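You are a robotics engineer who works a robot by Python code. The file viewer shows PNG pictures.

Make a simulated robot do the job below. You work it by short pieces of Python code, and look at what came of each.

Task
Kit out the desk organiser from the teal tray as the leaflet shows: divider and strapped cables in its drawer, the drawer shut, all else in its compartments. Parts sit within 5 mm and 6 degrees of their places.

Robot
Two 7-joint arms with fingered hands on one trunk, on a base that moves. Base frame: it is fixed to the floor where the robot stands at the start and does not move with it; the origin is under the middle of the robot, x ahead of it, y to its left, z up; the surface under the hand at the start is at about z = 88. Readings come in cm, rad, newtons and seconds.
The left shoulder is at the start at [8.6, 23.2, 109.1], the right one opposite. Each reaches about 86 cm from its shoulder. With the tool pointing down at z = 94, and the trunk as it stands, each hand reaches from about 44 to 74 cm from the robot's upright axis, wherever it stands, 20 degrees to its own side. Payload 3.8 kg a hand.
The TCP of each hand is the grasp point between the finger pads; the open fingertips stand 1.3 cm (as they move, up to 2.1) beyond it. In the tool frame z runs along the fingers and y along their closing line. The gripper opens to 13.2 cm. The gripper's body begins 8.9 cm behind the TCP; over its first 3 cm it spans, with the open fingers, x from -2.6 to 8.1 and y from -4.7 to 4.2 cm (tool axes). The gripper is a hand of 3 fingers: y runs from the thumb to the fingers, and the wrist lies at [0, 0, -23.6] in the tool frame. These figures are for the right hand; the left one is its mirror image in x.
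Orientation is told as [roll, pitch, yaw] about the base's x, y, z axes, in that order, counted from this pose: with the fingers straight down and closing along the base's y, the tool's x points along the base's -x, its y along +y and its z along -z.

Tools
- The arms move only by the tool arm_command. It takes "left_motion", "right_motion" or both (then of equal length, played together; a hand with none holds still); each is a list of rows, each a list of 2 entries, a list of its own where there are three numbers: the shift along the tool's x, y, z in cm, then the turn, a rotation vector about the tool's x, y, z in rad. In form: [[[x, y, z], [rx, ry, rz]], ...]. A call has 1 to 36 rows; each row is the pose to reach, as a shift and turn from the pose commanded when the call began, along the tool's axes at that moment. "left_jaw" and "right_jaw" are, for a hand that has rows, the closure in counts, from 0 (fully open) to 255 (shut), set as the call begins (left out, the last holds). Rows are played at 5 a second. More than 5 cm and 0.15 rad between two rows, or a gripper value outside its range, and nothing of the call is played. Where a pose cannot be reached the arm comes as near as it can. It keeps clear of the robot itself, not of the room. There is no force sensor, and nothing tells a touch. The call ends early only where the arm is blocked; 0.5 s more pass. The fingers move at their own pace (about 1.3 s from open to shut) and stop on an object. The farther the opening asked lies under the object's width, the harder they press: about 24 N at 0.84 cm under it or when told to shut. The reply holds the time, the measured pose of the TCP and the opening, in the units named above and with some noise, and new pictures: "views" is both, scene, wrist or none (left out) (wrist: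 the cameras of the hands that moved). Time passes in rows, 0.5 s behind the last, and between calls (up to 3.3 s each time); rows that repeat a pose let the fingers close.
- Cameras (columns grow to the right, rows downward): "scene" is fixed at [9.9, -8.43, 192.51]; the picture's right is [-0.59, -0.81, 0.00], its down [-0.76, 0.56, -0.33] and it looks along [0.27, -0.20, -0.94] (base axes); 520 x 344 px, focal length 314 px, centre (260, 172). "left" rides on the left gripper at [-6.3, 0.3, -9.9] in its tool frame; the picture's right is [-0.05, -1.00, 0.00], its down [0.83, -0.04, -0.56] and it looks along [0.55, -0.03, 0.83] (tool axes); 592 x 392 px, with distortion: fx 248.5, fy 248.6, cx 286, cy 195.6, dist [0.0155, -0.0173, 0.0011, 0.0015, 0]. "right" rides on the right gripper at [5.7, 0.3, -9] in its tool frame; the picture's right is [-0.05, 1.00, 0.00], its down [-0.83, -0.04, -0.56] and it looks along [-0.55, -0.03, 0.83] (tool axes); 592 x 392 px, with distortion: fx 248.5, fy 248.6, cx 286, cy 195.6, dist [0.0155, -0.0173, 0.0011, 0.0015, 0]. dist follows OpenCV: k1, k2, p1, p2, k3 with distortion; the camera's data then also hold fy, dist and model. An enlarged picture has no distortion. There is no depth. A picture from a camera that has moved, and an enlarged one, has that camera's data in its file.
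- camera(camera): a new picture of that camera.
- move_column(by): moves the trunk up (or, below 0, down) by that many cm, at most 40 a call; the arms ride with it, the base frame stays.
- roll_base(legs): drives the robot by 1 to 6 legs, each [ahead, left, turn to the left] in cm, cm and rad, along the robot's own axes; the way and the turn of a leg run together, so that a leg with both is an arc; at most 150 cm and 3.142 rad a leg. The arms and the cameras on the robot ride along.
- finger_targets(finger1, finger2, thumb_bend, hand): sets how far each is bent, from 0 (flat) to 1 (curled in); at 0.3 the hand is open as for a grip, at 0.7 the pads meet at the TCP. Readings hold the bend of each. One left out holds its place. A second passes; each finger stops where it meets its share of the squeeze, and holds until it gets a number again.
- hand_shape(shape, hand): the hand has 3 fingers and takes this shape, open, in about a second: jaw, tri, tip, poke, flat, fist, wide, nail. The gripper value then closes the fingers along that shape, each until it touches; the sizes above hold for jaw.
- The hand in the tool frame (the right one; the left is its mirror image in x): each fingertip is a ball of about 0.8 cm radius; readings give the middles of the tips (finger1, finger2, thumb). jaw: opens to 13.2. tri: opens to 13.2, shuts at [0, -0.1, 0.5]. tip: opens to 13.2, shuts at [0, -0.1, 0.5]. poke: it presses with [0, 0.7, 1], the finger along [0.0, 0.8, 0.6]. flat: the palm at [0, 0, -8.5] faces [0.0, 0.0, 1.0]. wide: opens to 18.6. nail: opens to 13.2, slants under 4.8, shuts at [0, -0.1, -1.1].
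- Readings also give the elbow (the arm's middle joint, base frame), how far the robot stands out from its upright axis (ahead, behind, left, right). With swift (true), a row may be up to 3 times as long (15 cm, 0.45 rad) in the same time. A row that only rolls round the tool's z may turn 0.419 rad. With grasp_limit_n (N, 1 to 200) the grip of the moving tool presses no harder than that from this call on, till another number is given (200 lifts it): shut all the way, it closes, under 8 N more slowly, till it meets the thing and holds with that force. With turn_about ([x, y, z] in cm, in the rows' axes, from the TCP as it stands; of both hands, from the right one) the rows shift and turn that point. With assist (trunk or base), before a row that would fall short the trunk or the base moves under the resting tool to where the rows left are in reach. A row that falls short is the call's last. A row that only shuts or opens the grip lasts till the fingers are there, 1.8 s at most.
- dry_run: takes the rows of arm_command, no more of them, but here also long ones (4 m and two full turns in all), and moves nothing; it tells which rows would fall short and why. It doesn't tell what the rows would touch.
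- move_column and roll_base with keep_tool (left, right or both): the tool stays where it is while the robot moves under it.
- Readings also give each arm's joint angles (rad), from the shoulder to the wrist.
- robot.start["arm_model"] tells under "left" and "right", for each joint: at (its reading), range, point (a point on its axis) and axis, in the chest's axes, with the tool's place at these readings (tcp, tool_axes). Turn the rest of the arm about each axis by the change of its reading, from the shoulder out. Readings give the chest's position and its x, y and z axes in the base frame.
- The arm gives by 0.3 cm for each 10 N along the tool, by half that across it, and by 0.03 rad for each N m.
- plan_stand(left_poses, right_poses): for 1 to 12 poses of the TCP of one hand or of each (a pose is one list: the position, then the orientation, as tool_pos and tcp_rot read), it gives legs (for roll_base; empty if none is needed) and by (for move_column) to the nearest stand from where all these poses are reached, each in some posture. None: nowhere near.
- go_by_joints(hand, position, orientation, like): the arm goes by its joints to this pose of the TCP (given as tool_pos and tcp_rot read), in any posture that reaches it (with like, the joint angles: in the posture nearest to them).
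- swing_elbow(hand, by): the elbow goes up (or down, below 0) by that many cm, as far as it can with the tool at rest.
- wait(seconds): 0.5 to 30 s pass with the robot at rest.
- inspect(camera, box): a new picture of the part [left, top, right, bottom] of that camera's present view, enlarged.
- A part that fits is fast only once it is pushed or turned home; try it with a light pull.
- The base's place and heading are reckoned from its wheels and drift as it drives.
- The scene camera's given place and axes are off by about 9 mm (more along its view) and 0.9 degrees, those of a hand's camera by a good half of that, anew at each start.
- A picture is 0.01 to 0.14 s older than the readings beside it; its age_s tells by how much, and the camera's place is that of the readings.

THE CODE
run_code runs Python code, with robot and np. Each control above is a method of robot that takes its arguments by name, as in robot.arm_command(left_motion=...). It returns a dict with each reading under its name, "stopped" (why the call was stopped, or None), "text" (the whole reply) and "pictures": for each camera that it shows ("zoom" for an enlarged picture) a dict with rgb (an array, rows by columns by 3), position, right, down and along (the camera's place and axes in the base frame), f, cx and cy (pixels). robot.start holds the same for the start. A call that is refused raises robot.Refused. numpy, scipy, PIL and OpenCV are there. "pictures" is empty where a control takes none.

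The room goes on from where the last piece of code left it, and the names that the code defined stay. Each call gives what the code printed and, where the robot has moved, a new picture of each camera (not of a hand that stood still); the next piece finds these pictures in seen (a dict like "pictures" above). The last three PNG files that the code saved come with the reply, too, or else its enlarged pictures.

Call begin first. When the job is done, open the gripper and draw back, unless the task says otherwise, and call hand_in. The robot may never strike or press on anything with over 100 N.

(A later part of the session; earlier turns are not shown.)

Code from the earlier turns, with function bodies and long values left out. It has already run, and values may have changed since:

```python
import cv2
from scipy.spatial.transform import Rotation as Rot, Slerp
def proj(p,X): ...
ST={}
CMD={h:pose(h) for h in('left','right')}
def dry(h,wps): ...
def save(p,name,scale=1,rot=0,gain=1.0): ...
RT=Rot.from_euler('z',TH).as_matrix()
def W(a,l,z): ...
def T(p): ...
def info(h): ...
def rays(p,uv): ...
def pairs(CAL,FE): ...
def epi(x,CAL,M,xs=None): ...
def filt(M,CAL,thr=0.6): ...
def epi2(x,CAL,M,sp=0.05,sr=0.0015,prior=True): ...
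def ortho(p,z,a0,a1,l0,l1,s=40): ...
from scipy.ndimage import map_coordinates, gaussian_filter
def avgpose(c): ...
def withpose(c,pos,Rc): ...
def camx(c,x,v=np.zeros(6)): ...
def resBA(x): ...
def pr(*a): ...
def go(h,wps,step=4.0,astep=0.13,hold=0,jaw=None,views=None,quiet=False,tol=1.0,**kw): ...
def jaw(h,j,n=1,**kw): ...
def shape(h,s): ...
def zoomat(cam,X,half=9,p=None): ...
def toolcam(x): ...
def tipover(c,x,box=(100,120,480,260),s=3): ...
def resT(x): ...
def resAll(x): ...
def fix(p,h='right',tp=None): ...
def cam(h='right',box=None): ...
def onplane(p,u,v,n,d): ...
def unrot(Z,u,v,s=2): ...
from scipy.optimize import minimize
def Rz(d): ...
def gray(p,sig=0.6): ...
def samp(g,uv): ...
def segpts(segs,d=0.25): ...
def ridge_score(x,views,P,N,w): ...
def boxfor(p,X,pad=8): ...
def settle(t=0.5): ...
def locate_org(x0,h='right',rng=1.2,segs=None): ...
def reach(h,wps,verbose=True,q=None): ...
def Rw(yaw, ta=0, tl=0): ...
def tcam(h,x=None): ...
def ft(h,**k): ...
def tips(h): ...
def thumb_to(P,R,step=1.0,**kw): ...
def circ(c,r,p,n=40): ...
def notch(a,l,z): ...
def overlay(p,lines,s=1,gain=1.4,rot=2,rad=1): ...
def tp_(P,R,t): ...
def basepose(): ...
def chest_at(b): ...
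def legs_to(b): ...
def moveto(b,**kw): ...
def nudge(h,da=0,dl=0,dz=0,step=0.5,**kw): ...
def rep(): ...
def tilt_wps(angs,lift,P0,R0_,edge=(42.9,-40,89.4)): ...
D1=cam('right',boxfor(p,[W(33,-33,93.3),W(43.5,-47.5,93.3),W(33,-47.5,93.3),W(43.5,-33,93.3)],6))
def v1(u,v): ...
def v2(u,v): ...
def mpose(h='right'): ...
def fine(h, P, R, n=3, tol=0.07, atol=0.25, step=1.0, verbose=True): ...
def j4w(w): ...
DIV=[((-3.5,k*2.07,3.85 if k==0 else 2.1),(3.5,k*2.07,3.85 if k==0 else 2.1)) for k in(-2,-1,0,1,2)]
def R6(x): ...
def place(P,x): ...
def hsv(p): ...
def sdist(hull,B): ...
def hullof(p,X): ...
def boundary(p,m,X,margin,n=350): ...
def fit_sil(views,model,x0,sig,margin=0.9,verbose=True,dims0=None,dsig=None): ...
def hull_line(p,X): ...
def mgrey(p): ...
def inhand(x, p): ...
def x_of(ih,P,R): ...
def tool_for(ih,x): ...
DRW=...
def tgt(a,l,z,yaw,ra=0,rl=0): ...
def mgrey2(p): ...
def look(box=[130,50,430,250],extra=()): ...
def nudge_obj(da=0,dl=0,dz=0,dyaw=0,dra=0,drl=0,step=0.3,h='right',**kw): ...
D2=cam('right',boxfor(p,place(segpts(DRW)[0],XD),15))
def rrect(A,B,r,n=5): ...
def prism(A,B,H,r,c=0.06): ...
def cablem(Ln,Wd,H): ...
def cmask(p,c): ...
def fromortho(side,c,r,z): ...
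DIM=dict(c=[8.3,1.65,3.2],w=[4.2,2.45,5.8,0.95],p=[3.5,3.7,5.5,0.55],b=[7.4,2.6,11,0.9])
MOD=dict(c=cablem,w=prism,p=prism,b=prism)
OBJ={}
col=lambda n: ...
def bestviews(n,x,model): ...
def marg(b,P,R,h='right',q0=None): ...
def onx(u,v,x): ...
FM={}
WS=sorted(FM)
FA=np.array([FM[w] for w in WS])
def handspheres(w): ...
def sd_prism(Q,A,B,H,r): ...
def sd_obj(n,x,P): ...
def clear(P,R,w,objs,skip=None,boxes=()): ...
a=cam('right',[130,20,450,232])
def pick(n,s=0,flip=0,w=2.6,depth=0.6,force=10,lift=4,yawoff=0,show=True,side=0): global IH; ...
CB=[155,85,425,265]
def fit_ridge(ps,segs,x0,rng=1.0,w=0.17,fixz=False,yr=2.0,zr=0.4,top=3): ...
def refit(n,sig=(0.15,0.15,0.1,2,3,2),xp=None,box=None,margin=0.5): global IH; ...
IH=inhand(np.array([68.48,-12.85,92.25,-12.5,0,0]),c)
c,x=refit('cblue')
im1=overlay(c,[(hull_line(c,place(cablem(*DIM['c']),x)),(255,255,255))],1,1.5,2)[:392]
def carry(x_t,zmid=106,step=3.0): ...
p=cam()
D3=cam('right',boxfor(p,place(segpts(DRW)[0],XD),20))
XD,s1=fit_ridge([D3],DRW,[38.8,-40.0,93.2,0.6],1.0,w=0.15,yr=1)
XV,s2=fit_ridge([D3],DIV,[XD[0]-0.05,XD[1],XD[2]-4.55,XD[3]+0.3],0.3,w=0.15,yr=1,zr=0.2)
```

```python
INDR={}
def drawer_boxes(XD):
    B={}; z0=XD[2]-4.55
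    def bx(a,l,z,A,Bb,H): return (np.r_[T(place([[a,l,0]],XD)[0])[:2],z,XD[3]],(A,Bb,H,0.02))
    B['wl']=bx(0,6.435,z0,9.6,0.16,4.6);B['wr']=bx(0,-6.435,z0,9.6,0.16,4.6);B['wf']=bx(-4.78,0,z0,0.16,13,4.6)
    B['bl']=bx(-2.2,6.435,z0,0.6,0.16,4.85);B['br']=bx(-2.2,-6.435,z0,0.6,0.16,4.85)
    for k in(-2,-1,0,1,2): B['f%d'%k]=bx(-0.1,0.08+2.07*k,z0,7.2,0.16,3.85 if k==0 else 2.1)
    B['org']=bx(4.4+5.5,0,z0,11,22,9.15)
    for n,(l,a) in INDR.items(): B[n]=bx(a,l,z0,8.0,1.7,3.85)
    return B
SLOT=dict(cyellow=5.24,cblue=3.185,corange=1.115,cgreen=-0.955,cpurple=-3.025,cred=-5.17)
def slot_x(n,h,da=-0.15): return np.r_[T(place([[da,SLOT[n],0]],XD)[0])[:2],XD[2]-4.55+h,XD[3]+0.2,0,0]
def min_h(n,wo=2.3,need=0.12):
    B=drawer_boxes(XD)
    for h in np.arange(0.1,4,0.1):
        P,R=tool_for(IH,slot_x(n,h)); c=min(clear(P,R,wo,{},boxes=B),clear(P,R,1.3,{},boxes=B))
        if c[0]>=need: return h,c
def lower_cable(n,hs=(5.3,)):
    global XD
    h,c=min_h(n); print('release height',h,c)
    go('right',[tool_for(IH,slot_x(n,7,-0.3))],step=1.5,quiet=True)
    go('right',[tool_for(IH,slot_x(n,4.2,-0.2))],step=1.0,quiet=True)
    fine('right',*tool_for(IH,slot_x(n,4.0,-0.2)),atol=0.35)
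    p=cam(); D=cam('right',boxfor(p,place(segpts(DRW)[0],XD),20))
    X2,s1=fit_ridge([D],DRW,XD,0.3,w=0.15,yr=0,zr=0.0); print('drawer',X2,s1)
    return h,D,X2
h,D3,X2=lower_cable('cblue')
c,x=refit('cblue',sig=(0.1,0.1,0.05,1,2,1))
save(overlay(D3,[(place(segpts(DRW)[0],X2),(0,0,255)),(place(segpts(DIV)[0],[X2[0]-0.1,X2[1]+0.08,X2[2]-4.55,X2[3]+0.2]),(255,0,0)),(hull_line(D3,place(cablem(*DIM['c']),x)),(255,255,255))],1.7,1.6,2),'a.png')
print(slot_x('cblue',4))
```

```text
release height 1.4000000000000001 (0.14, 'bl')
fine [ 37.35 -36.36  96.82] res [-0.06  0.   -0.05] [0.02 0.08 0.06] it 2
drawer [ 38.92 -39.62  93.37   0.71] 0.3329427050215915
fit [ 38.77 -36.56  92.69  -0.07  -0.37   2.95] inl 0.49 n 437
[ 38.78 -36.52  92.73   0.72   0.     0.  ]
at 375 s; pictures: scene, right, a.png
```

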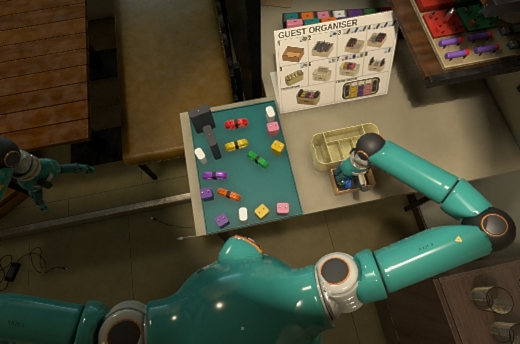

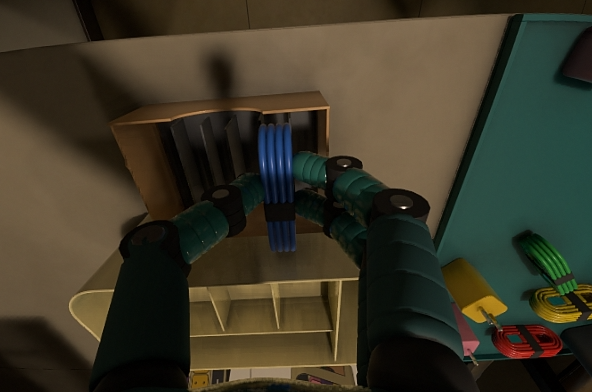

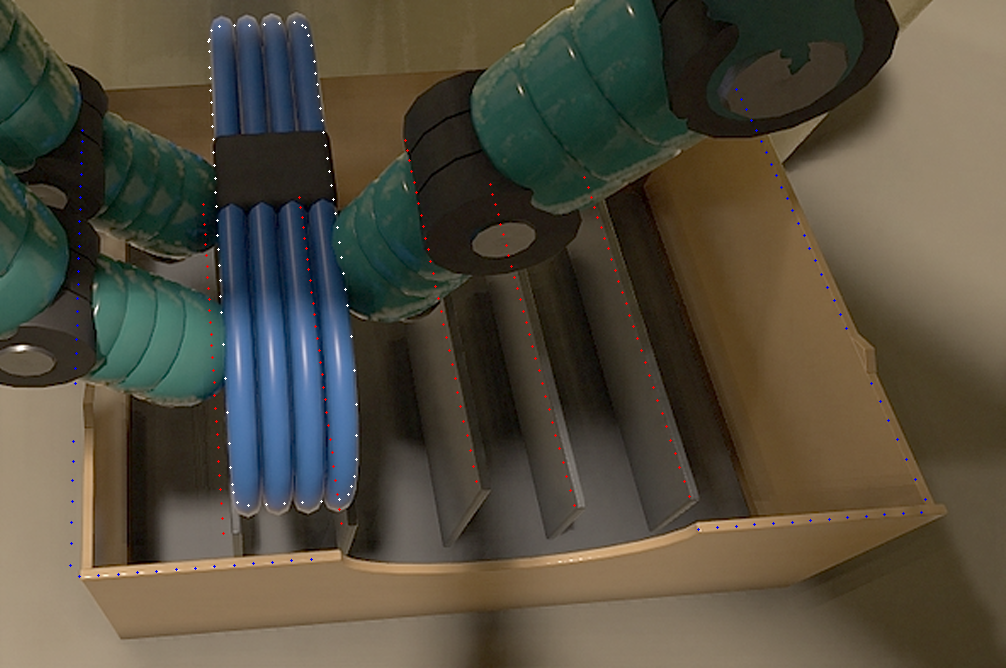

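```python
def seg3(segs,d=0.2):
    P=[];Tn=[]
    for a,b in segs:
        a=np.array(a,float);b=np.array(b,float);n=max(2,int(np.linalg.norm(b-a)/d))
        P.append(a+(b-a)*np.linspace(0,1,n)[:,None]); Tn.append(np.tile((b-a)/np.linalg.norm(b-a),(n,1)))
    return np.vstack(P),np.vstack(Tn)
def grads(p,sig):
    g=np.log(p['rgb'].astype(float)+10); gx=np.stack([gaussian_filter(g[...,c],sig,order=(0,1)) for c in range(3)],-1)*sig; gy=np.stack([gaussian_filter(g[...,c],sig,order=(1,0)) for c in range(3)],-1)*sig
    return (gx*gx).sum(-1),(gx*gy).sum(-1),(gy*gy).sum(-1)
def occl(p,ih=None,n=None,h='right'):
    m=np.zeros(p['rgb'].shape[:2],np.uint8); S=handspheres(ST[h+'_gripper_width']); C=p['tp']+S[:,:3]@p['tR'].T; d=(C-p['position'])@p['along']
    for (u,v),r_,dd in zip(proj(p,C),S[:,3],d):
        if dd>2.5: cv2.circle(m,(int(u),int(v)),int((r_+0.15)*p['f']/dd*1.05),1,-1)
    if ih is not None:
        hl=hullof(p,place(MOD[n[0]](*DIM[n[0]]),x_of(ih,p['tp'],p['tR']))); cv2.fillConvexPoly(m,np.round(hl).astype(np.int32),1); m=cv2.dilate(m,np.ones((7,7),np.uint8))
    return m
def fit_edges(p,segs,x0,rng=0.35,zr=0.2,occ=None,zsig=0.25,verbose=True):
    P,Tn=seg3(segs); x0=np.array(x0[:4],float); uv=proj(p,place(P,x0)); t=proj(p,place(P+Tn*0.1,x0))-uv; t/=np.linalg.norm(t,axis=1)[:,None]; nx,ny=-t[:,1],t[:,0]
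    H,Wd=p['rgb'].shape[:2]; ok=(uv[:,0]>8)&(uv[:,0]<Wd-8)&(uv[:,1]>8)&(uv[:,1]<H-8)
    if occ is not None: iu=np.clip(uv.astype(int),0,[Wd-1,H-1]); ok&=occ[iu[:,1],iu[:,0]]==0
    P,nx,ny=P[ok],nx[ok],ny[ok]; view=T(W(*x0[:3])-p['position']); view/=view[2]
    B=np.diag([1.,1,0,6]); B[2,:3]=view*2
    def score(d,G):
        x=x0+d@B; q=proj(p,place(P,x)); c=[q[:,1],q[:,0]]; a,b,cc=[map_coordinates(g,c,order=1,mode='nearest') for g in G]
        en=np.sqrt(np.maximum(a*nx*nx+2*b*nx*ny+cc*ny*ny,0)); et=np.sqrt(np.maximum(a*ny*ny-2*b*nx*ny+cc*nx*nx,0))
        return np.tanh(np.maximum(en-et,0)/0.1).mean()-0.01*((x[2]-x0[2])/zsig)**2
    pc=p['f']/np.linalg.norm(W(*x0[:3])-p['position']); G1=grads(p,max(0.8,0.045*pc)); G2=grads(p,max(0.7,0.022*pc))
    ds=np.arange(-rng,rng+.01,0.07); cand=[]
    for dz in np.unique([-zr/2,0,zr/2]):
        for da in ds:
            for dl in ds: d=np.array([da,dl,dz,0]); cand.append((score(d,G1),d))
    cand.sort(key=lambda t:-t[0]); st=[]
    for s_,d in cand:
        if all(np.abs(d-e).max()>0.1 for e in st): st.append(d)
        if len(st)==4: break
    out=[]
    for d in st:
        for G in(G1,G2):
            o=minimize(lambda d:-score(d,G),d,method='Nelder-Mead',options=dict(initial_simplex=d+np.vstack([np.zeros(4),np.eye(4)*0.05]),xatol=0.003,fatol=1e-4)); d=o.x
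        out.append((x0+d@B,-o.fun))
    out.sort(key=lambda t:-t[1])
    if verbose: print('edges',out[0][0],'%.2f'%out[0][1],'n',len(P))
    return out[0][0]
DRE=[]
for s_ in(1,-1):
    for l_ in(6.36,6.52): DRE+=[((-4.6,s_*l_,0),(-2.7,s_*l_,0)),((-1.7,s_*l_,0),(3.8,s_*l_,0))]
    for a_ in(-4.69,-4.83): DRE+=[((a_,s_*2.8,0),(a_,s_*6.3,0))]
    DRE+=[((-4.83,s_*6.54,-0.2),(-4.83,s_*6.54,-4.6))]
DRE+=[((-4.83,-6.3,-4.85),(-4.83,6.3,-4.85))]
fit_edges(D1,DRE,[38.76,-40.15,93.29,0.45]); fit_edges(D2,DRE,[38.77,-39.94,93.27,0.76])
X2=fit_edges(D3,DRE,XD,occ=occl(D3,IH,'cblue'))
def divx(X): return np.r_[T(place([[-0.1,0.08,0]],X)[0])[:2],X[2]-4.55,X[3]+0.2]
save(overlay(D3,[(place(seg3(DRE)[0],X2),(0,0,255)),(place(segpts(DIV)[0],divx(X2)),(255,0,0)),(hull_line(D3,place(cablem(*DIM['c']),x)),(255,255,255))],1.7,1.6,2),'a.png')
```

```text
edges [ 38.79 -40.17  93.28   0.32] 0.77 n 316
edges [ 38.76 -39.95  93.23   0.79] 0.79 n 316
edges [ 39.   -39.85  93.17   0.69] 0.86 n 247
at 375 s; pictures: a.png
```

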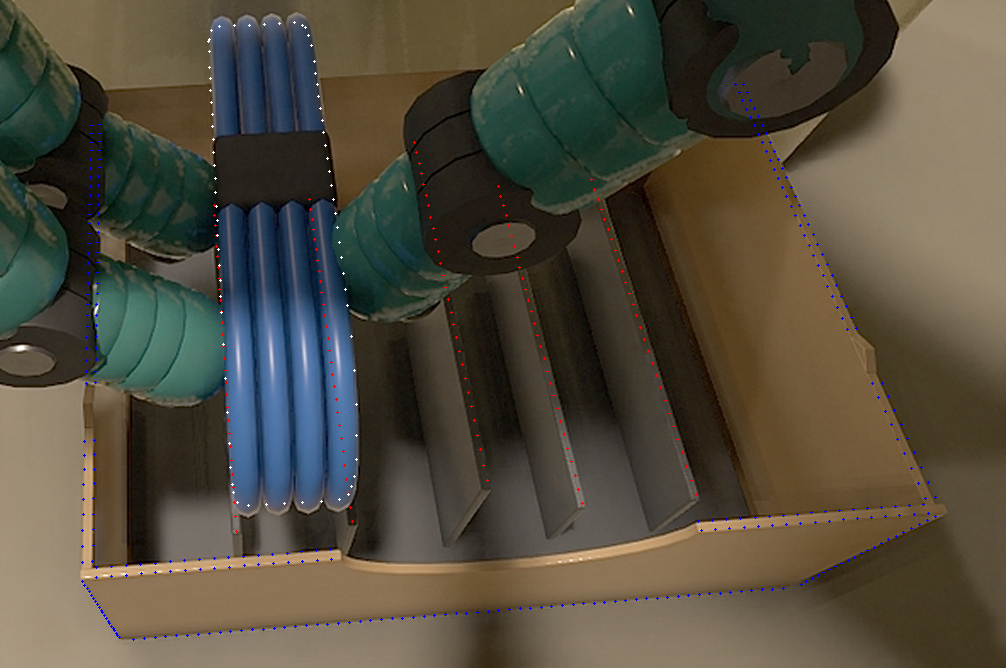

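```python
def see_drawer(n=None,rng=0.3):
    global XD
    p=cam(); D=cam('right',boxfor(p,place(seg3(DRE)[0],XD),14))
    XD=fit_edges(D,DRE,XD,rng=rng,occ=occl(D,IH if n else None,n),verbose=False); return D
def servo(n,target,see,tol=0.06,its=4,level=True):
    for i in range(its):
        settle(); D=see(n); xo=x_of(IH,D['tp'],D['tR']); xt=target(); e=xt-xo; e[3]=(e[3]+90)%180-90
        if (abs(e[1])<tol and abs(e[0])<tol*1.5 and abs(e[3])<0.6 and abs(e[2])<0.2) or i==its-1: break
        nudge_obj(e[0]*0.9,e[1]*0.9,e[2],e[3]*0.8,e[4]*0.5*level,e[5]*0.5*level,step=0.6)
    print('servo it',i,'err',e); return D,e
def drop_cable(n,wo=2.4):
    global XD
    h,c=min_h(n); print('release h',h,c)
    servo(n,lambda:slot_x(n,max(h+0.8,2.7)),see_drawer)
    nudge_obj(0,0,h-max(h+0.8,2.7),step=0.4); settle()
    D=see_drawer(n); xo=x_of(IH,D['tp'],D['tR']); print('before release',xo-slot_x(n,0))
    im1=overlay(D,[(place(segpts(DIV)[0],divx(XD)),(255,0,0)),(hull_line(D,place(cablem(*DIM['c']),xo)),(255,255,255))],1,1.6,2)[:392]
    jaw('right',j4w(wo),4,quiet=True); nudge('right',0,0,3,step=0.8,quiet=True)
    go('right',[(W(XD[0]-0.5,XD[1],101),Rw(XD[3]))],jaw=j4w(9),hold=1,quiet=True); settle()
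    D=see_drawer(None,0.45); x=fit_sil([(D,cmask(D,col(n)))],cablem(*DIM['c']),slot_x(n,0),[0.5,0.15,0.1,1,1,1],margin=0.7,verbose=False)
    print('result',x-slot_x(n,0,0)); INDR[n]=(SLOT[n],(x-slot_x(n,0,0))[0])
    save(np.hstack([im1,overlay(D,[(hull_line(D,place(cablem(*DIM['c']),x)),(255,255,255))],1,1.6,2)[:392]]),'a.png',1.2)
XD=X2
drop_cable('cblue')
```

```text
release h 1.3000000000000003 (0.15, 'bl')
servo it 2 err [ 0.03 -0.01 -0.06  0.06 -0.15 -1.06]
before release [ 0.05 -0.01  1.3  -0.25  0.09  1.11]
result [ 0.2   0.25 -0.07  0.08  4.66  0.18]
at 384 s; pictures: scene, right, a.png
```

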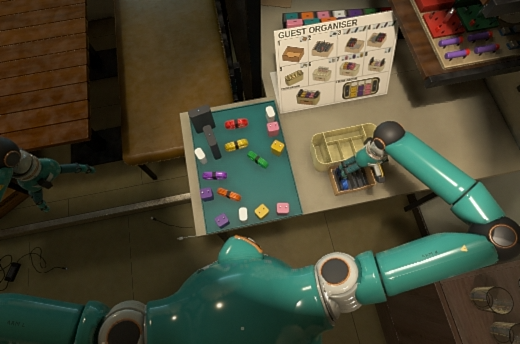

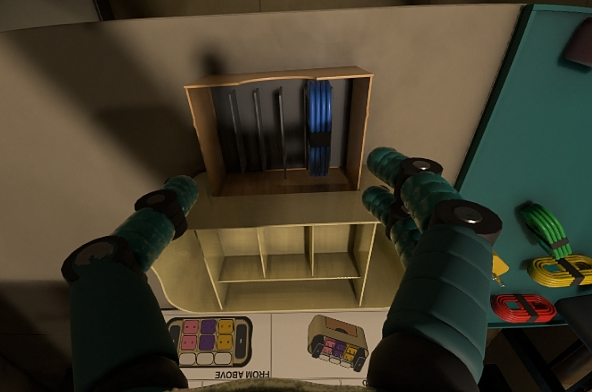

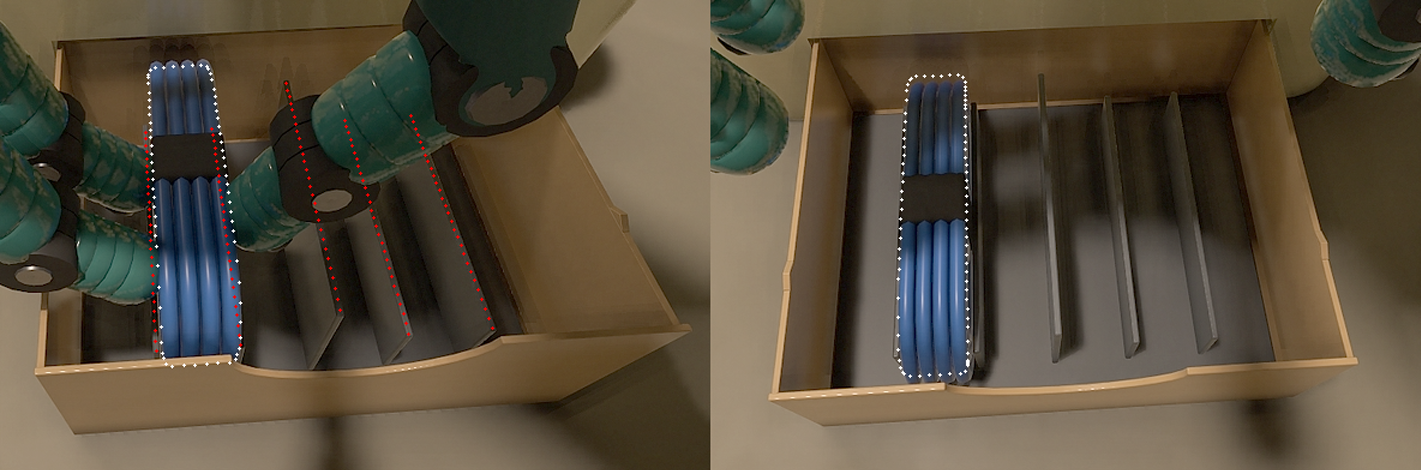

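```python
INDR['cblue']=(SLOT['cblue'],0.0)
def survey(n,flip=0,z=101,back=1.0,others=(),yawoff=0):
    x=OBJ[n]; R=Rw(x[3]+flip+yawoff); P=W(x[0],x[1],z)+R[:,0]*back
    p0,R0_=CMD['right']; zz=max(105,z)
    wps=[(np.r_[p0[:2],max(p0[2],zz)],R0_),(np.r_[P[:2],zz],R),(P,R)]
    go('right',wps,jaw=j4w(9),quiet=True); settle()
    p=cam(); a=cam('right',boxfor(p,np.vstack([place(MOD[m[0]](*DIM[m[0]]),OBJ[m]) for m in (n,)+tuple(others)]),30)); L_=[]
    for m in (n,)+tuple(others):
        M_=MOD[m[0]](*DIM[m[0]]); x1=fit_sil([(a,cmask(a,col(m)))],M_,OBJ[m][:4],[1,1,0,6,0,0],margin=1.6,verbose=False)
        OBJ[m]=fit_sil([(a,cmask(a,col(m)))],M_,x1[:4],[1,1,0,4,0,0],margin=0.6)[:4]; L_.append((hull_line(a,place(M_,OBJ[m])),(255,255,255)))
    save(overlay(a,L_,1,1.5,2),'s.png'); return a
x=OBJ['corange']; dry('right',[(W(39,-39,105),Rw(0)),(W(x[0],x[1],105),Rw(x[3])),(W(x[0],x[1],92),Rw(x[3]))]);
a=survey('corange'); info('right')
x=OBJ['corange']; print([(s_,clear(place([[s_,0,3.7]],x)[0],Rw(x[3]),2.8,OBJ,'corange')) for s_ in(-1,0,1)])
x3=pick('corange',s=0,w=2.8)
```

```text
every row is in reach
right fingertips at the last pose, as now bent (base frame): [[34.3, -11.9, 91.3], [36.3, -10.6, 91.3], [41.2, -20.2, 91.5]]
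fit [41.71  2.34 88.3  58.43  0.    0.  ] inl 0.63 n 541
right T [ 40.62   1.09 100.92] rpyT [ 0.34 -0.06 58.06] w 8.84 q [1.698, 0.721, -1.15, 1.998, 1.689, -1.655, -0.942] elb [ 39.75 -28.72 121.5 ]
[(-1, (2.46, 'ppurple2')), (0, (2.02, 'ppurple1')), (1, (1.02, 'ppurple1'))]
clear (2.02, 'ppurple1') fine [41.65  2.32 95.04] res [ 0.06  0.02 -0.04] [ 0.19  0.06 -0.09] it 2
fit [41.73  2.25 88.3  58.37  0.    0.  ] inl 0.65 n 634
w 1.24 [[1.26, 1.51, 0.53], [-1.16, 1.42, 0.53], [0.0, -1.48, 0.48]]
fit [41.9   2.22 92.25 57.91  0.7  -1.33] inl 0.63 n 413
pred [41.76  2.22 92.34 58.35  0.04 -0.06] w 1.23
IH [-0.28 -0.14  3.8 ]
at 398 s; pictures: scene, right, s.png, a.png
```

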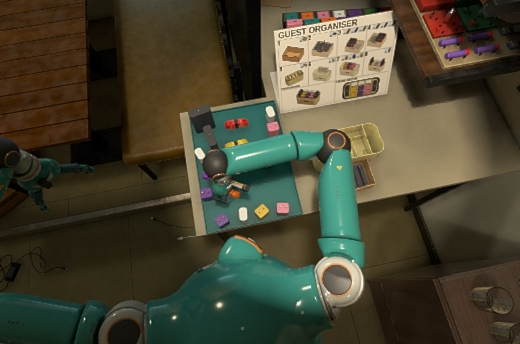

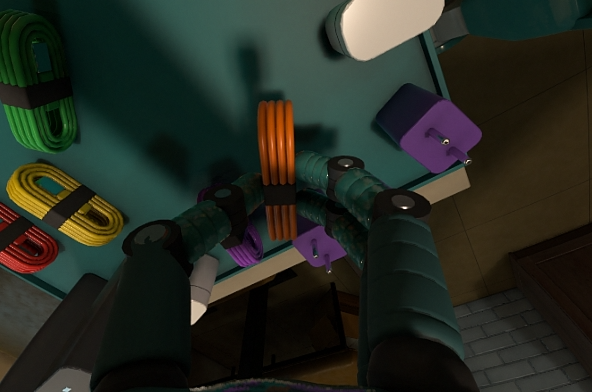

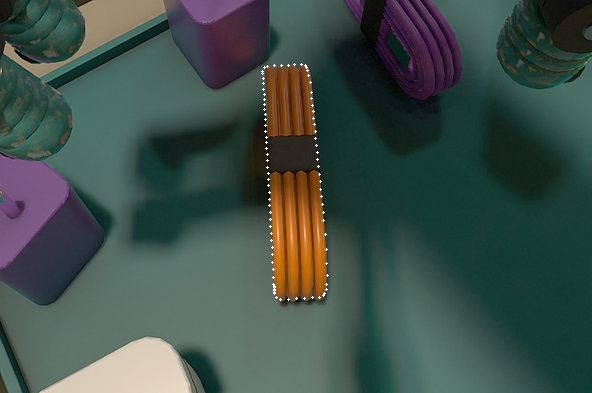

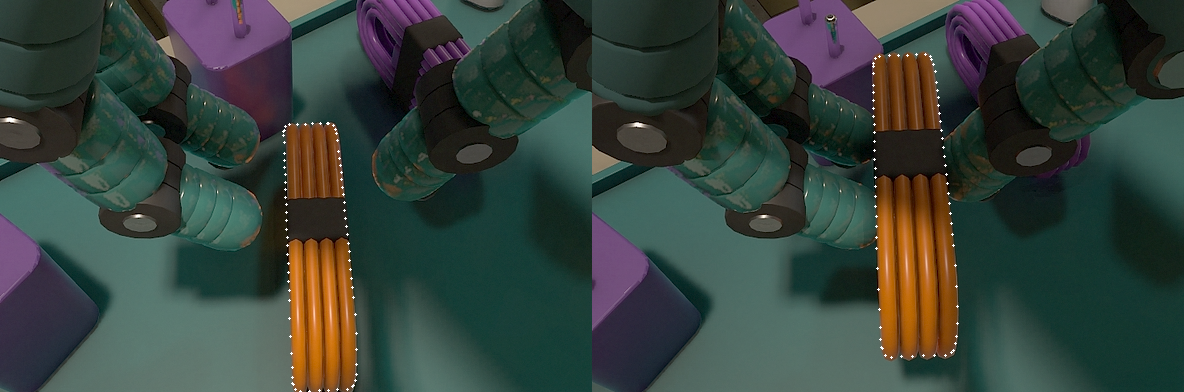

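```python
def still_held(n):
    c=cam('right',CB); k=n[0]; xp=x_of(IH,c['tp'],c['tR']); m=cmask(c,col(n)); reg=np.zeros(m.shape,np.uint8)
    cv2.fillConvexPoly(reg,np.round(hullof(c,place(MOD[k](*DIM[k]),xp))).astype(np.int32),1)
    f=m[reg>0].mean(); x=fit_sil([(c,m)],MOD[k](*DIM[k]),xp,[0.1,0.1,0.1,1.5,1.5,1.5],margin=0.4,verbose=False)
    print('held %.2f'%f,x-xp,'w',ST['right_gripper_width']); return f,x-xp
def place_cable(n):
    OBJ.pop(n,None)
    carry(slot_x(n,9,-0.6)); settle(); f,d=still_held(n)
    if f<0.4 or abs(d[1])>0.25: raise RuntimeError('check hold')
    see_drawer(n,0.6); print('drawer',XD)
    go('right',[tool_for(IH,slot_x(n,6.5,-0.3))],step=1.5,quiet=True)
    go('right',[tool_for(IH,slot_x(n,4.2,-0.2))],step=1.0,quiet=True)
    drop_cable(n)
place_cable('corange')
```

```text
held 0.82 [-0.23  0.01  0.17  0.39  0.01  4.15] w 1.23
drawer [ 38.83 -39.78  93.26   0.85]
release h 1.7000000000000002 (0.21, 'cblue')
servo it 1 err [ 0.02  0.05 -0.03 -0.02  0.16  0.07]
before release [-0.   -0.06  1.74  0.02 -0.13 -0.09]
result [-0.29  0.05  0.13 -0.45  0.3   1.76]
at 413 s; pictures: scene, right, a.png
```

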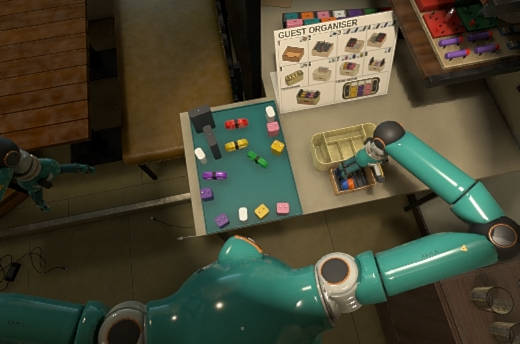

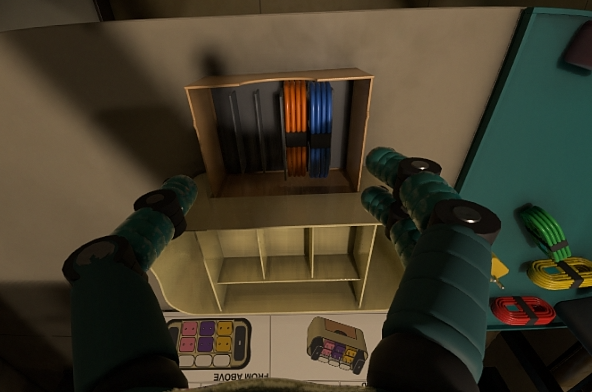

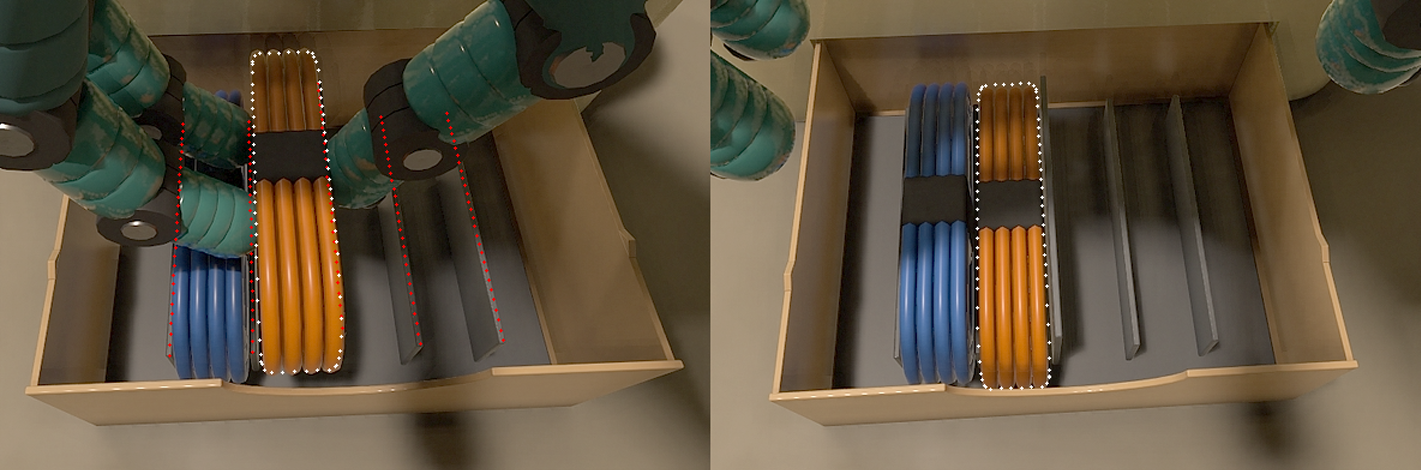

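```python
def slot_x(n,h,da=-0.07): return np.r_[T(place([[da,SLOT[n],0]],XD)[0])[:2],XD[2]-4.55+h,XD[3]+0.2,0,0]
a=survey('cyellow',z=102,back=2.0)
x3=pick('cyellow',s=0,w=2.8,depth=0.5)
print(min_h('cyellow'))
```

```text
fit [59.13 -3.51 88.3  94.33  0.    0.  ] inl 0.64 n 522
clear (1.82, 'cgreen') fine [59.   -3.42 95.17] res [ 0.13 -0.09 -0.07] [0.13 0.42 0.21] it 2
fit [59.16 -3.49 88.3  94.6   0.    0.  ] inl 0.78 n 580
w 1.43 [[1.2, 1.53, 0.52], [-1.24, 1.5, 0.46], [-0.07, -1.41, 0.46]]
fit [59.09 -3.29 92.46 94.16  4.54 -2.32] inl 0.79 n 384
pred [59.1  -3.48 92.47 94.58 -0.03  0.01] w 1.43
IH [-0.14 -0.16  3.76]
(np.float64(2.5000000000000004), (0.19, 'wl'))
at 428 s; pictures: scene, right, s.png, a.png
```

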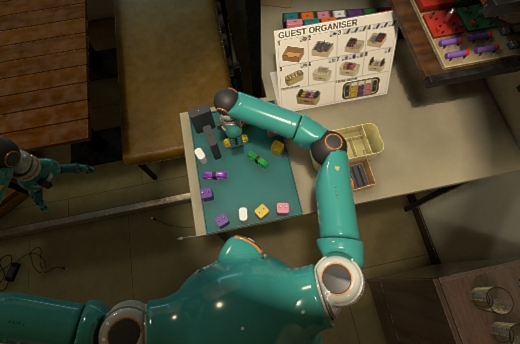

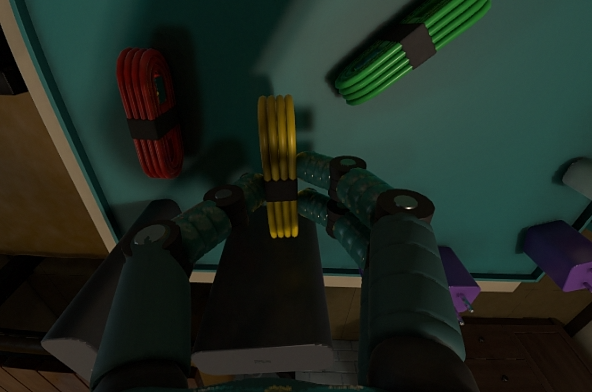

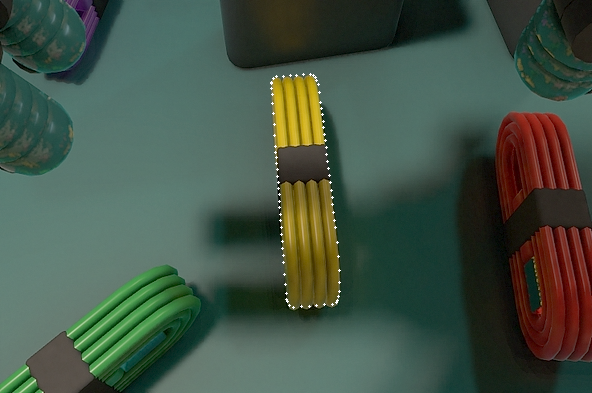

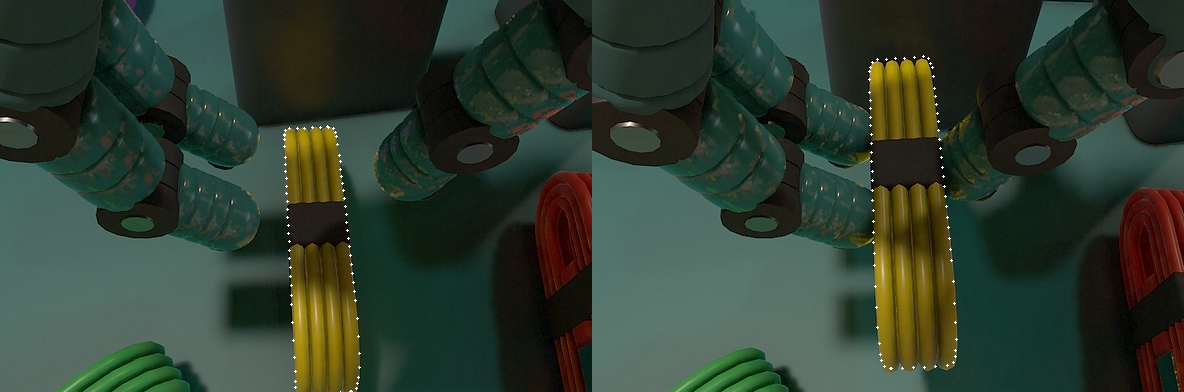

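```python
def cable_ih(ih,ih_z=None):
    # level the poorly seen pitch: keep lateral place, yaw and roll
    t,Rm=ih; Rn=np.diag([-1.,1,-1]) if Rm[0,0]<0 else np.diag([1.,-1,-1]); rv=Rot.from_matrix(Rn.T@Rm).as_rotvec(); print('roll,pitch,yaw in hand',np.degrees(rv))
    top=t+Rm@[0,0,3.3]; rv[1]=0; R2=Rn@Rot.from_rotvec(rv).as_matrix(); t2=top-R2@[0,0,3.3]; return t2,R2
IH=cable_ih(IH); IH[0][0]=0.0; print(IH[0])
SLOT['cyellow']=5.33
place_cable('cyellow')
```

```text
roll,pitch,yaw in hand [-2.23 -4.56 -0.41]
[ 0.   -0.16  3.77]
held 0.79 [-0.12  0.04  0.05  0.54  1.98  0.7 ] w 1.33
drawer [ 38.89 -39.82  93.24   0.96]
release h 2.4000000000000004 (0.19, 'wl')
servo it 3 err [ 0.15  0.55 -0.   -0.42 -0.15  0.39]
before release [-0.05 -0.54  1.97  0.91  0.1  -0.08]
result [ 0.12  0.03  0.25  0.06 -0.88 -1.51]
at 445 s; pictures: scene, right, a.png
```

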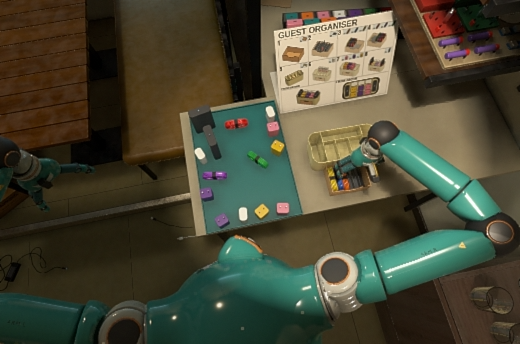

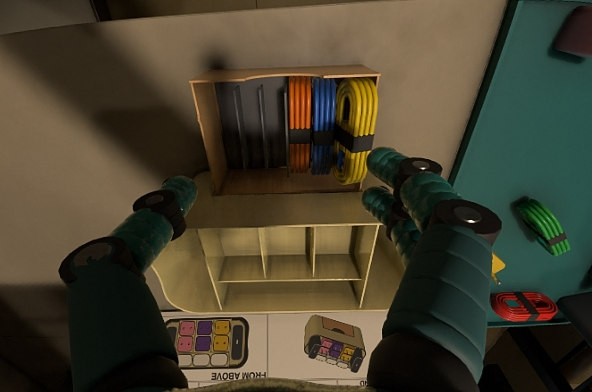

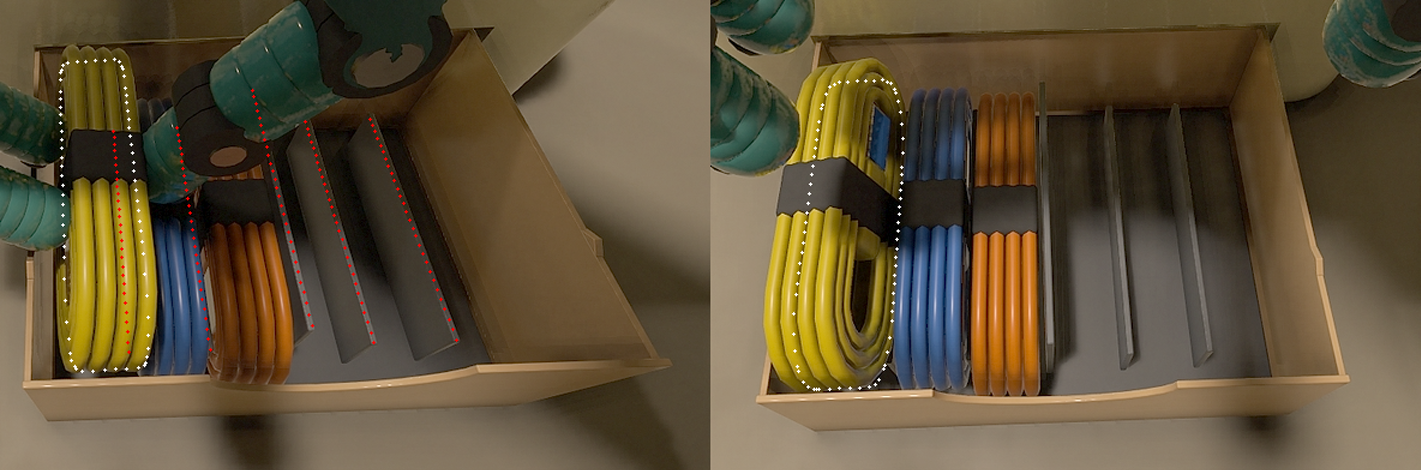

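```python
print(XD); INDR.pop('cyellow')
go('right',[(W(XD[0]+1.5,XD[1]+4.5,101),Rw(XD[3]))],quiet=True); settle()
D=see_drawer(None,0.45); print(XD)
xy=fit_sil([(D,cmask(D,'yellow'))],cablem(*DIM['c']),slot_x('cyellow',1.8)+[0,-0.3,0,0,-15,0],[0.5,0.5,0.6,3,12,3],margin=1.2); print(xy-slot_x('cyellow',0))
xb=fit_sil([(D,cmask(D,'blue'))],cablem(*DIM['c']),slot_x('cblue',0),[0.3,0.15,0.05,1,3,0],margin=0.6); print(xb-slot_x('cblue',0))
XO,Zo=locate_org([XD[0]+10.1,XD[1],97.75,XD[3]],rng=0.8)
save(overlay(D,[(hull_line(D,place(cablem(*DIM['c']),xy)),(255,255,255)),(hull_line(D,place(cablem(*DIM['c']),xb)),(255,0,255))],2,1.6,2),'a.png')
```

```text
[ 38.93 -38.3   93.17  -1.52]
[ 38.99 -38.24  93.24  -1.6 ]
fit [ 38.91 -33.47  90.57  -1.4  -14.08  -0.86] inl 0.56 n 454
[ -0.16  -0.55   1.88   0.   -14.08  -0.86]
fit [ 39.26 -35.36  88.69  -0.94  -3.32   0.  ] inl 0.47 n 532
[ 0.25 -0.3  -0.    0.46 -3.32  0.  ]
org [ 49.34 -38.68  97.74  -2.19] 0.56
at 448 s; pictures: scene, right, a.png
```

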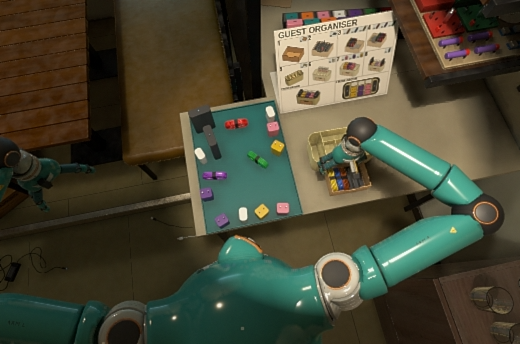

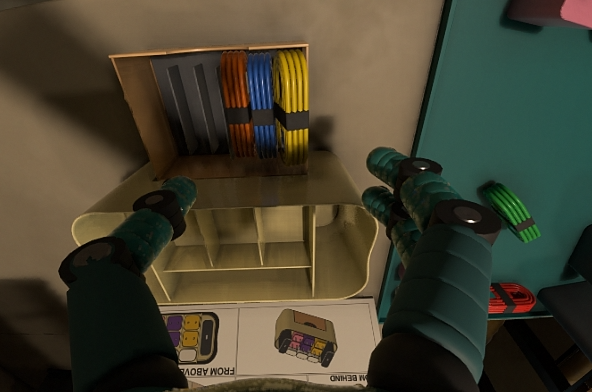

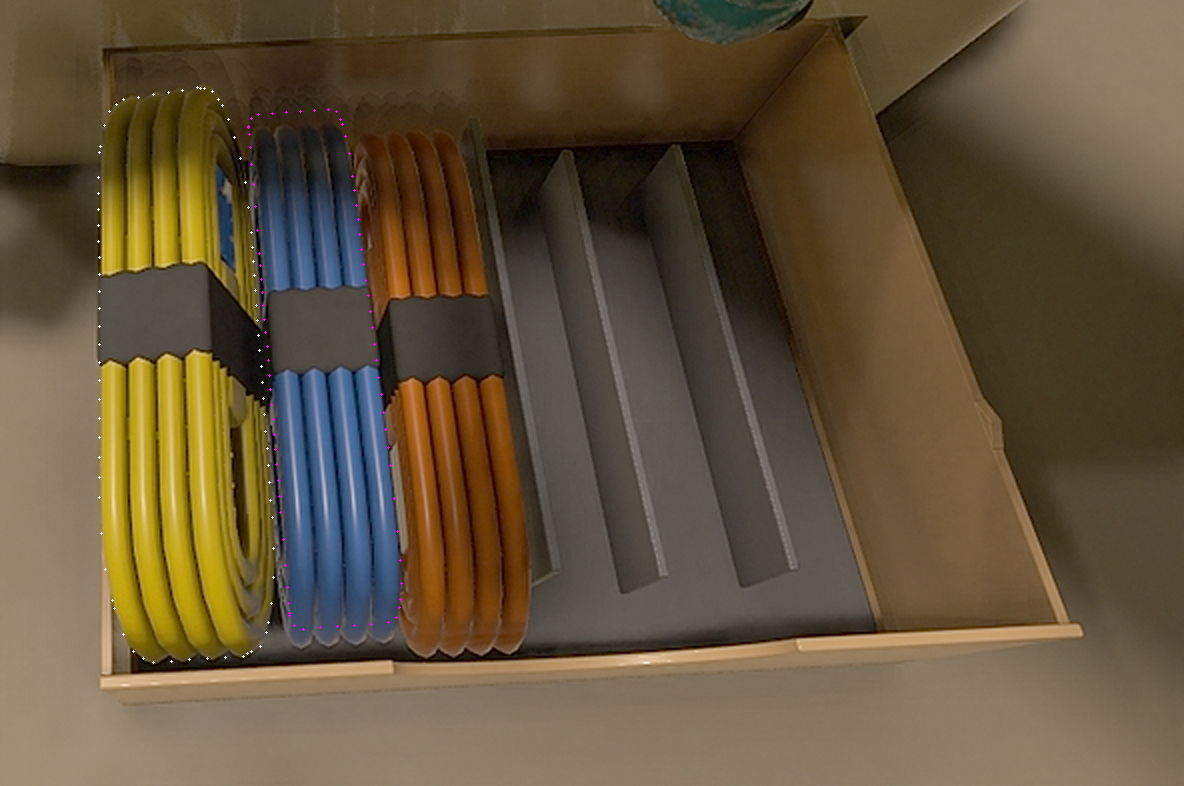

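```python
R=Rw(XD[3]+0.2); P=place([[-0.15,5.5,0]],XD)[0]; P[2]=94.5
print(clear(P,R,2.9,{},boxes=drawer_boxes(XD)),clear(P,R,1.3,{},boxes=drawer_boxes(XD)))
go('right',[(P+[0,0,4],R)],jaw=j4w(2.9),hold=3,quiet=True)
fine('right',P+[0,0,2.0],R)
D=see_drawer(None,0.3); P2=place([[-0.15,5.5,0]],XD)[0]; P2[2]=XD[2]+1.27; print(T(P2-P))
pc,Rc=CMD['right']; go('right',[(pc+P2-P+[0,0,-2.0],Rc)],step=0.5,quiet=True); settle()
a=cam('right',CB)
jaw('right',255,7,quiet=True,grasp_limit_n=8); print(ST['right_gripper_width'],tips('right'))
b=cam('right',CB)
nudge('right',0,0,0.6,step=0.2,quiet=True); settle(); print(ST['right_gripper_width'])
c=cam('right',CB)
save(np.hstack([np.rot90(q['rgb'][:392],2) for q in(a,b,c)]),'a.png',1,0,1.6)
```

```text
(0.48, 'wl') (-0.2, 'wl')
fine [ 39.03 -32.69  96.57] res [-0.04 -0.05 -0.07] [-0.01 -0.02 -0.03] it 2
[ 0.09 -0.06 -0.12]
1.33 [[ 38.05 -31.39  93.93]
 [ 40.36 -31.4   93.93]
 [ 39.16 -34.4   94.05]]
1.33
at 459 s; pictures: scene, right, a.png
```

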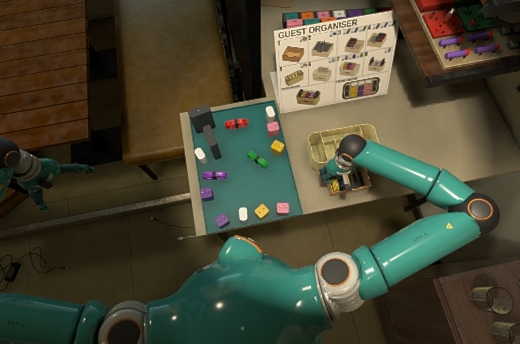

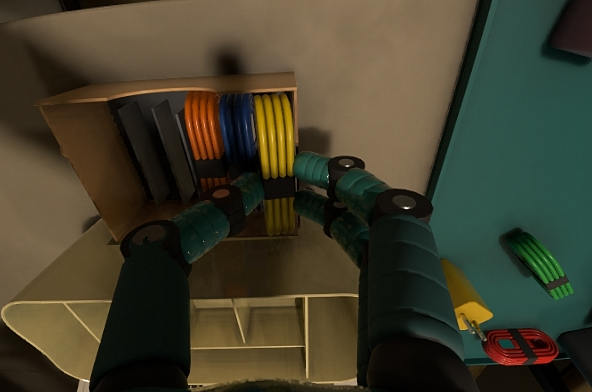

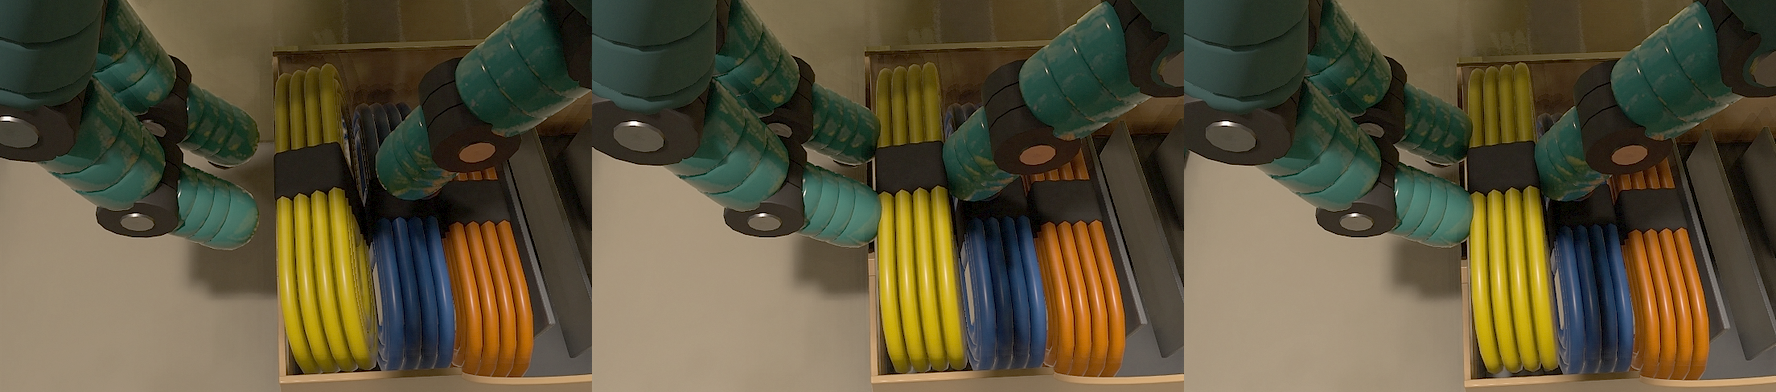

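```python
D=see_drawer('cyellow',0.3); print(XD)
c=cam('right',CB)
xy=fit_sil([(c,cmask(c,'yellow'))],cablem(*DIM['c']),slot_x('cyellow',2.6)+[0,-0.1,0,0,-3,0],[0.2,0.3,0.2,2,6,0],margin=0.6); print(xy-slot_x('cyellow',0))
z=cam('right',[225,70,330,140])
save(np.hstack([overlay(c,[(hull_line(c,place(cablem(*DIM['c']),xy)),(255,0,0)),(place(seg3(DRE)[0],XD),(0,0,255))],1.3,1.6,2)[:509],overlay(z,[(place(segpts(DIV)[0],divx(XD)),(255,0,0))],1.3,1.8,2)[:509]]),'a.png')
save(zoomat('scene',W(39,-35,92),6),'b.png',1.3,0,1.5)
```

```text
[ 39.02 -38.39  93.1   -1.53]
fit [ 38.88 -33.44  91.17  -2.63  -7.32   0.  ] inl 0.73 n 383
[-0.21 -0.38  2.62 -1.3  -7.32  0.  ]
at 459 s; pictures: a.png, b.png
```

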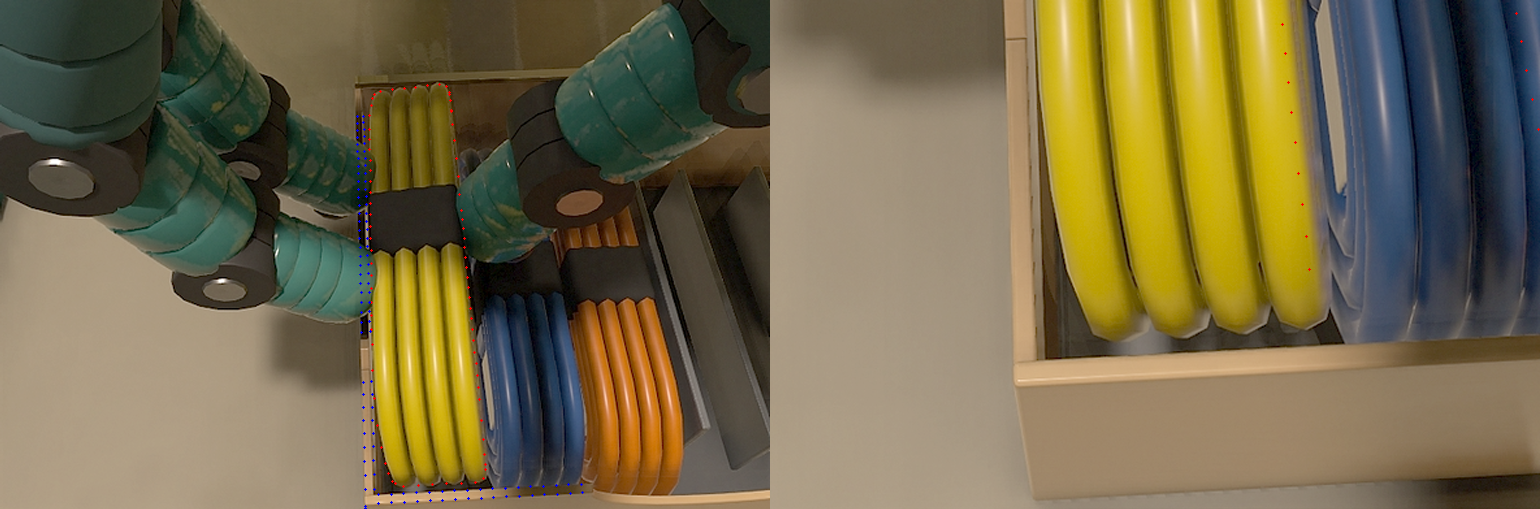

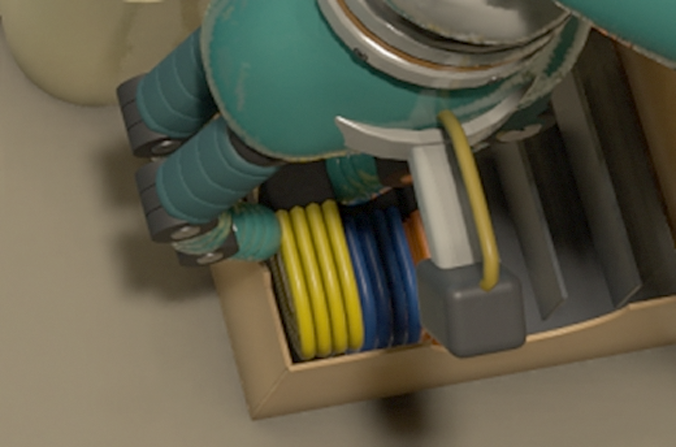

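```python
IH=inhand(xy,c)
nudge_obj(0.1,0.43,0,1.0,8.0,0,step=0.2); settle()
D=see_drawer('cyellow',0.2); c,xy=refit('cyellow',sig=(0.1,0.3,0.1,2,6,0),margin=0.6); print(XD,xy-slot_x('cyellow',0))
im1=overlay(c,[(hull_line(c,place(cablem(*DIM['c']),xy)),(255,0,0)),(place(seg3(DRE)[0],XD),(0,0,255))],1.3,1.6,2)[:509]
print([(dz,clear(c['tp']+[0,0,-dz],c['tR'],1.35,{},boxes=drawer_boxes(XD))) for dz in(0,0.3,0.6,0.9)])
z=cam('right',[225,70,330,140])
save(np.hstack([im1,overlay(z,[(place(segpts(DIV)[0],divx(XD)),(255,0,0))],1.3,1.8,2)[:509]]),'a.png')
```

```text
fit [ 39.02 -32.87  91.22  -2.03   0.9   -0.04] inl 0.61 n 447
[ 38.96 -38.36  93.04  -1.49] [-0.02  0.16  2.73 -0.74  0.9  -0.04]
[(0, (0.69, 'wl')), (0.3, (0.41, 'wl')), (0.6, (0.13, 'wl')), (0.9, (-0.09, 'wl'))]
at 460 s; pictures: scene, right, a.png
```

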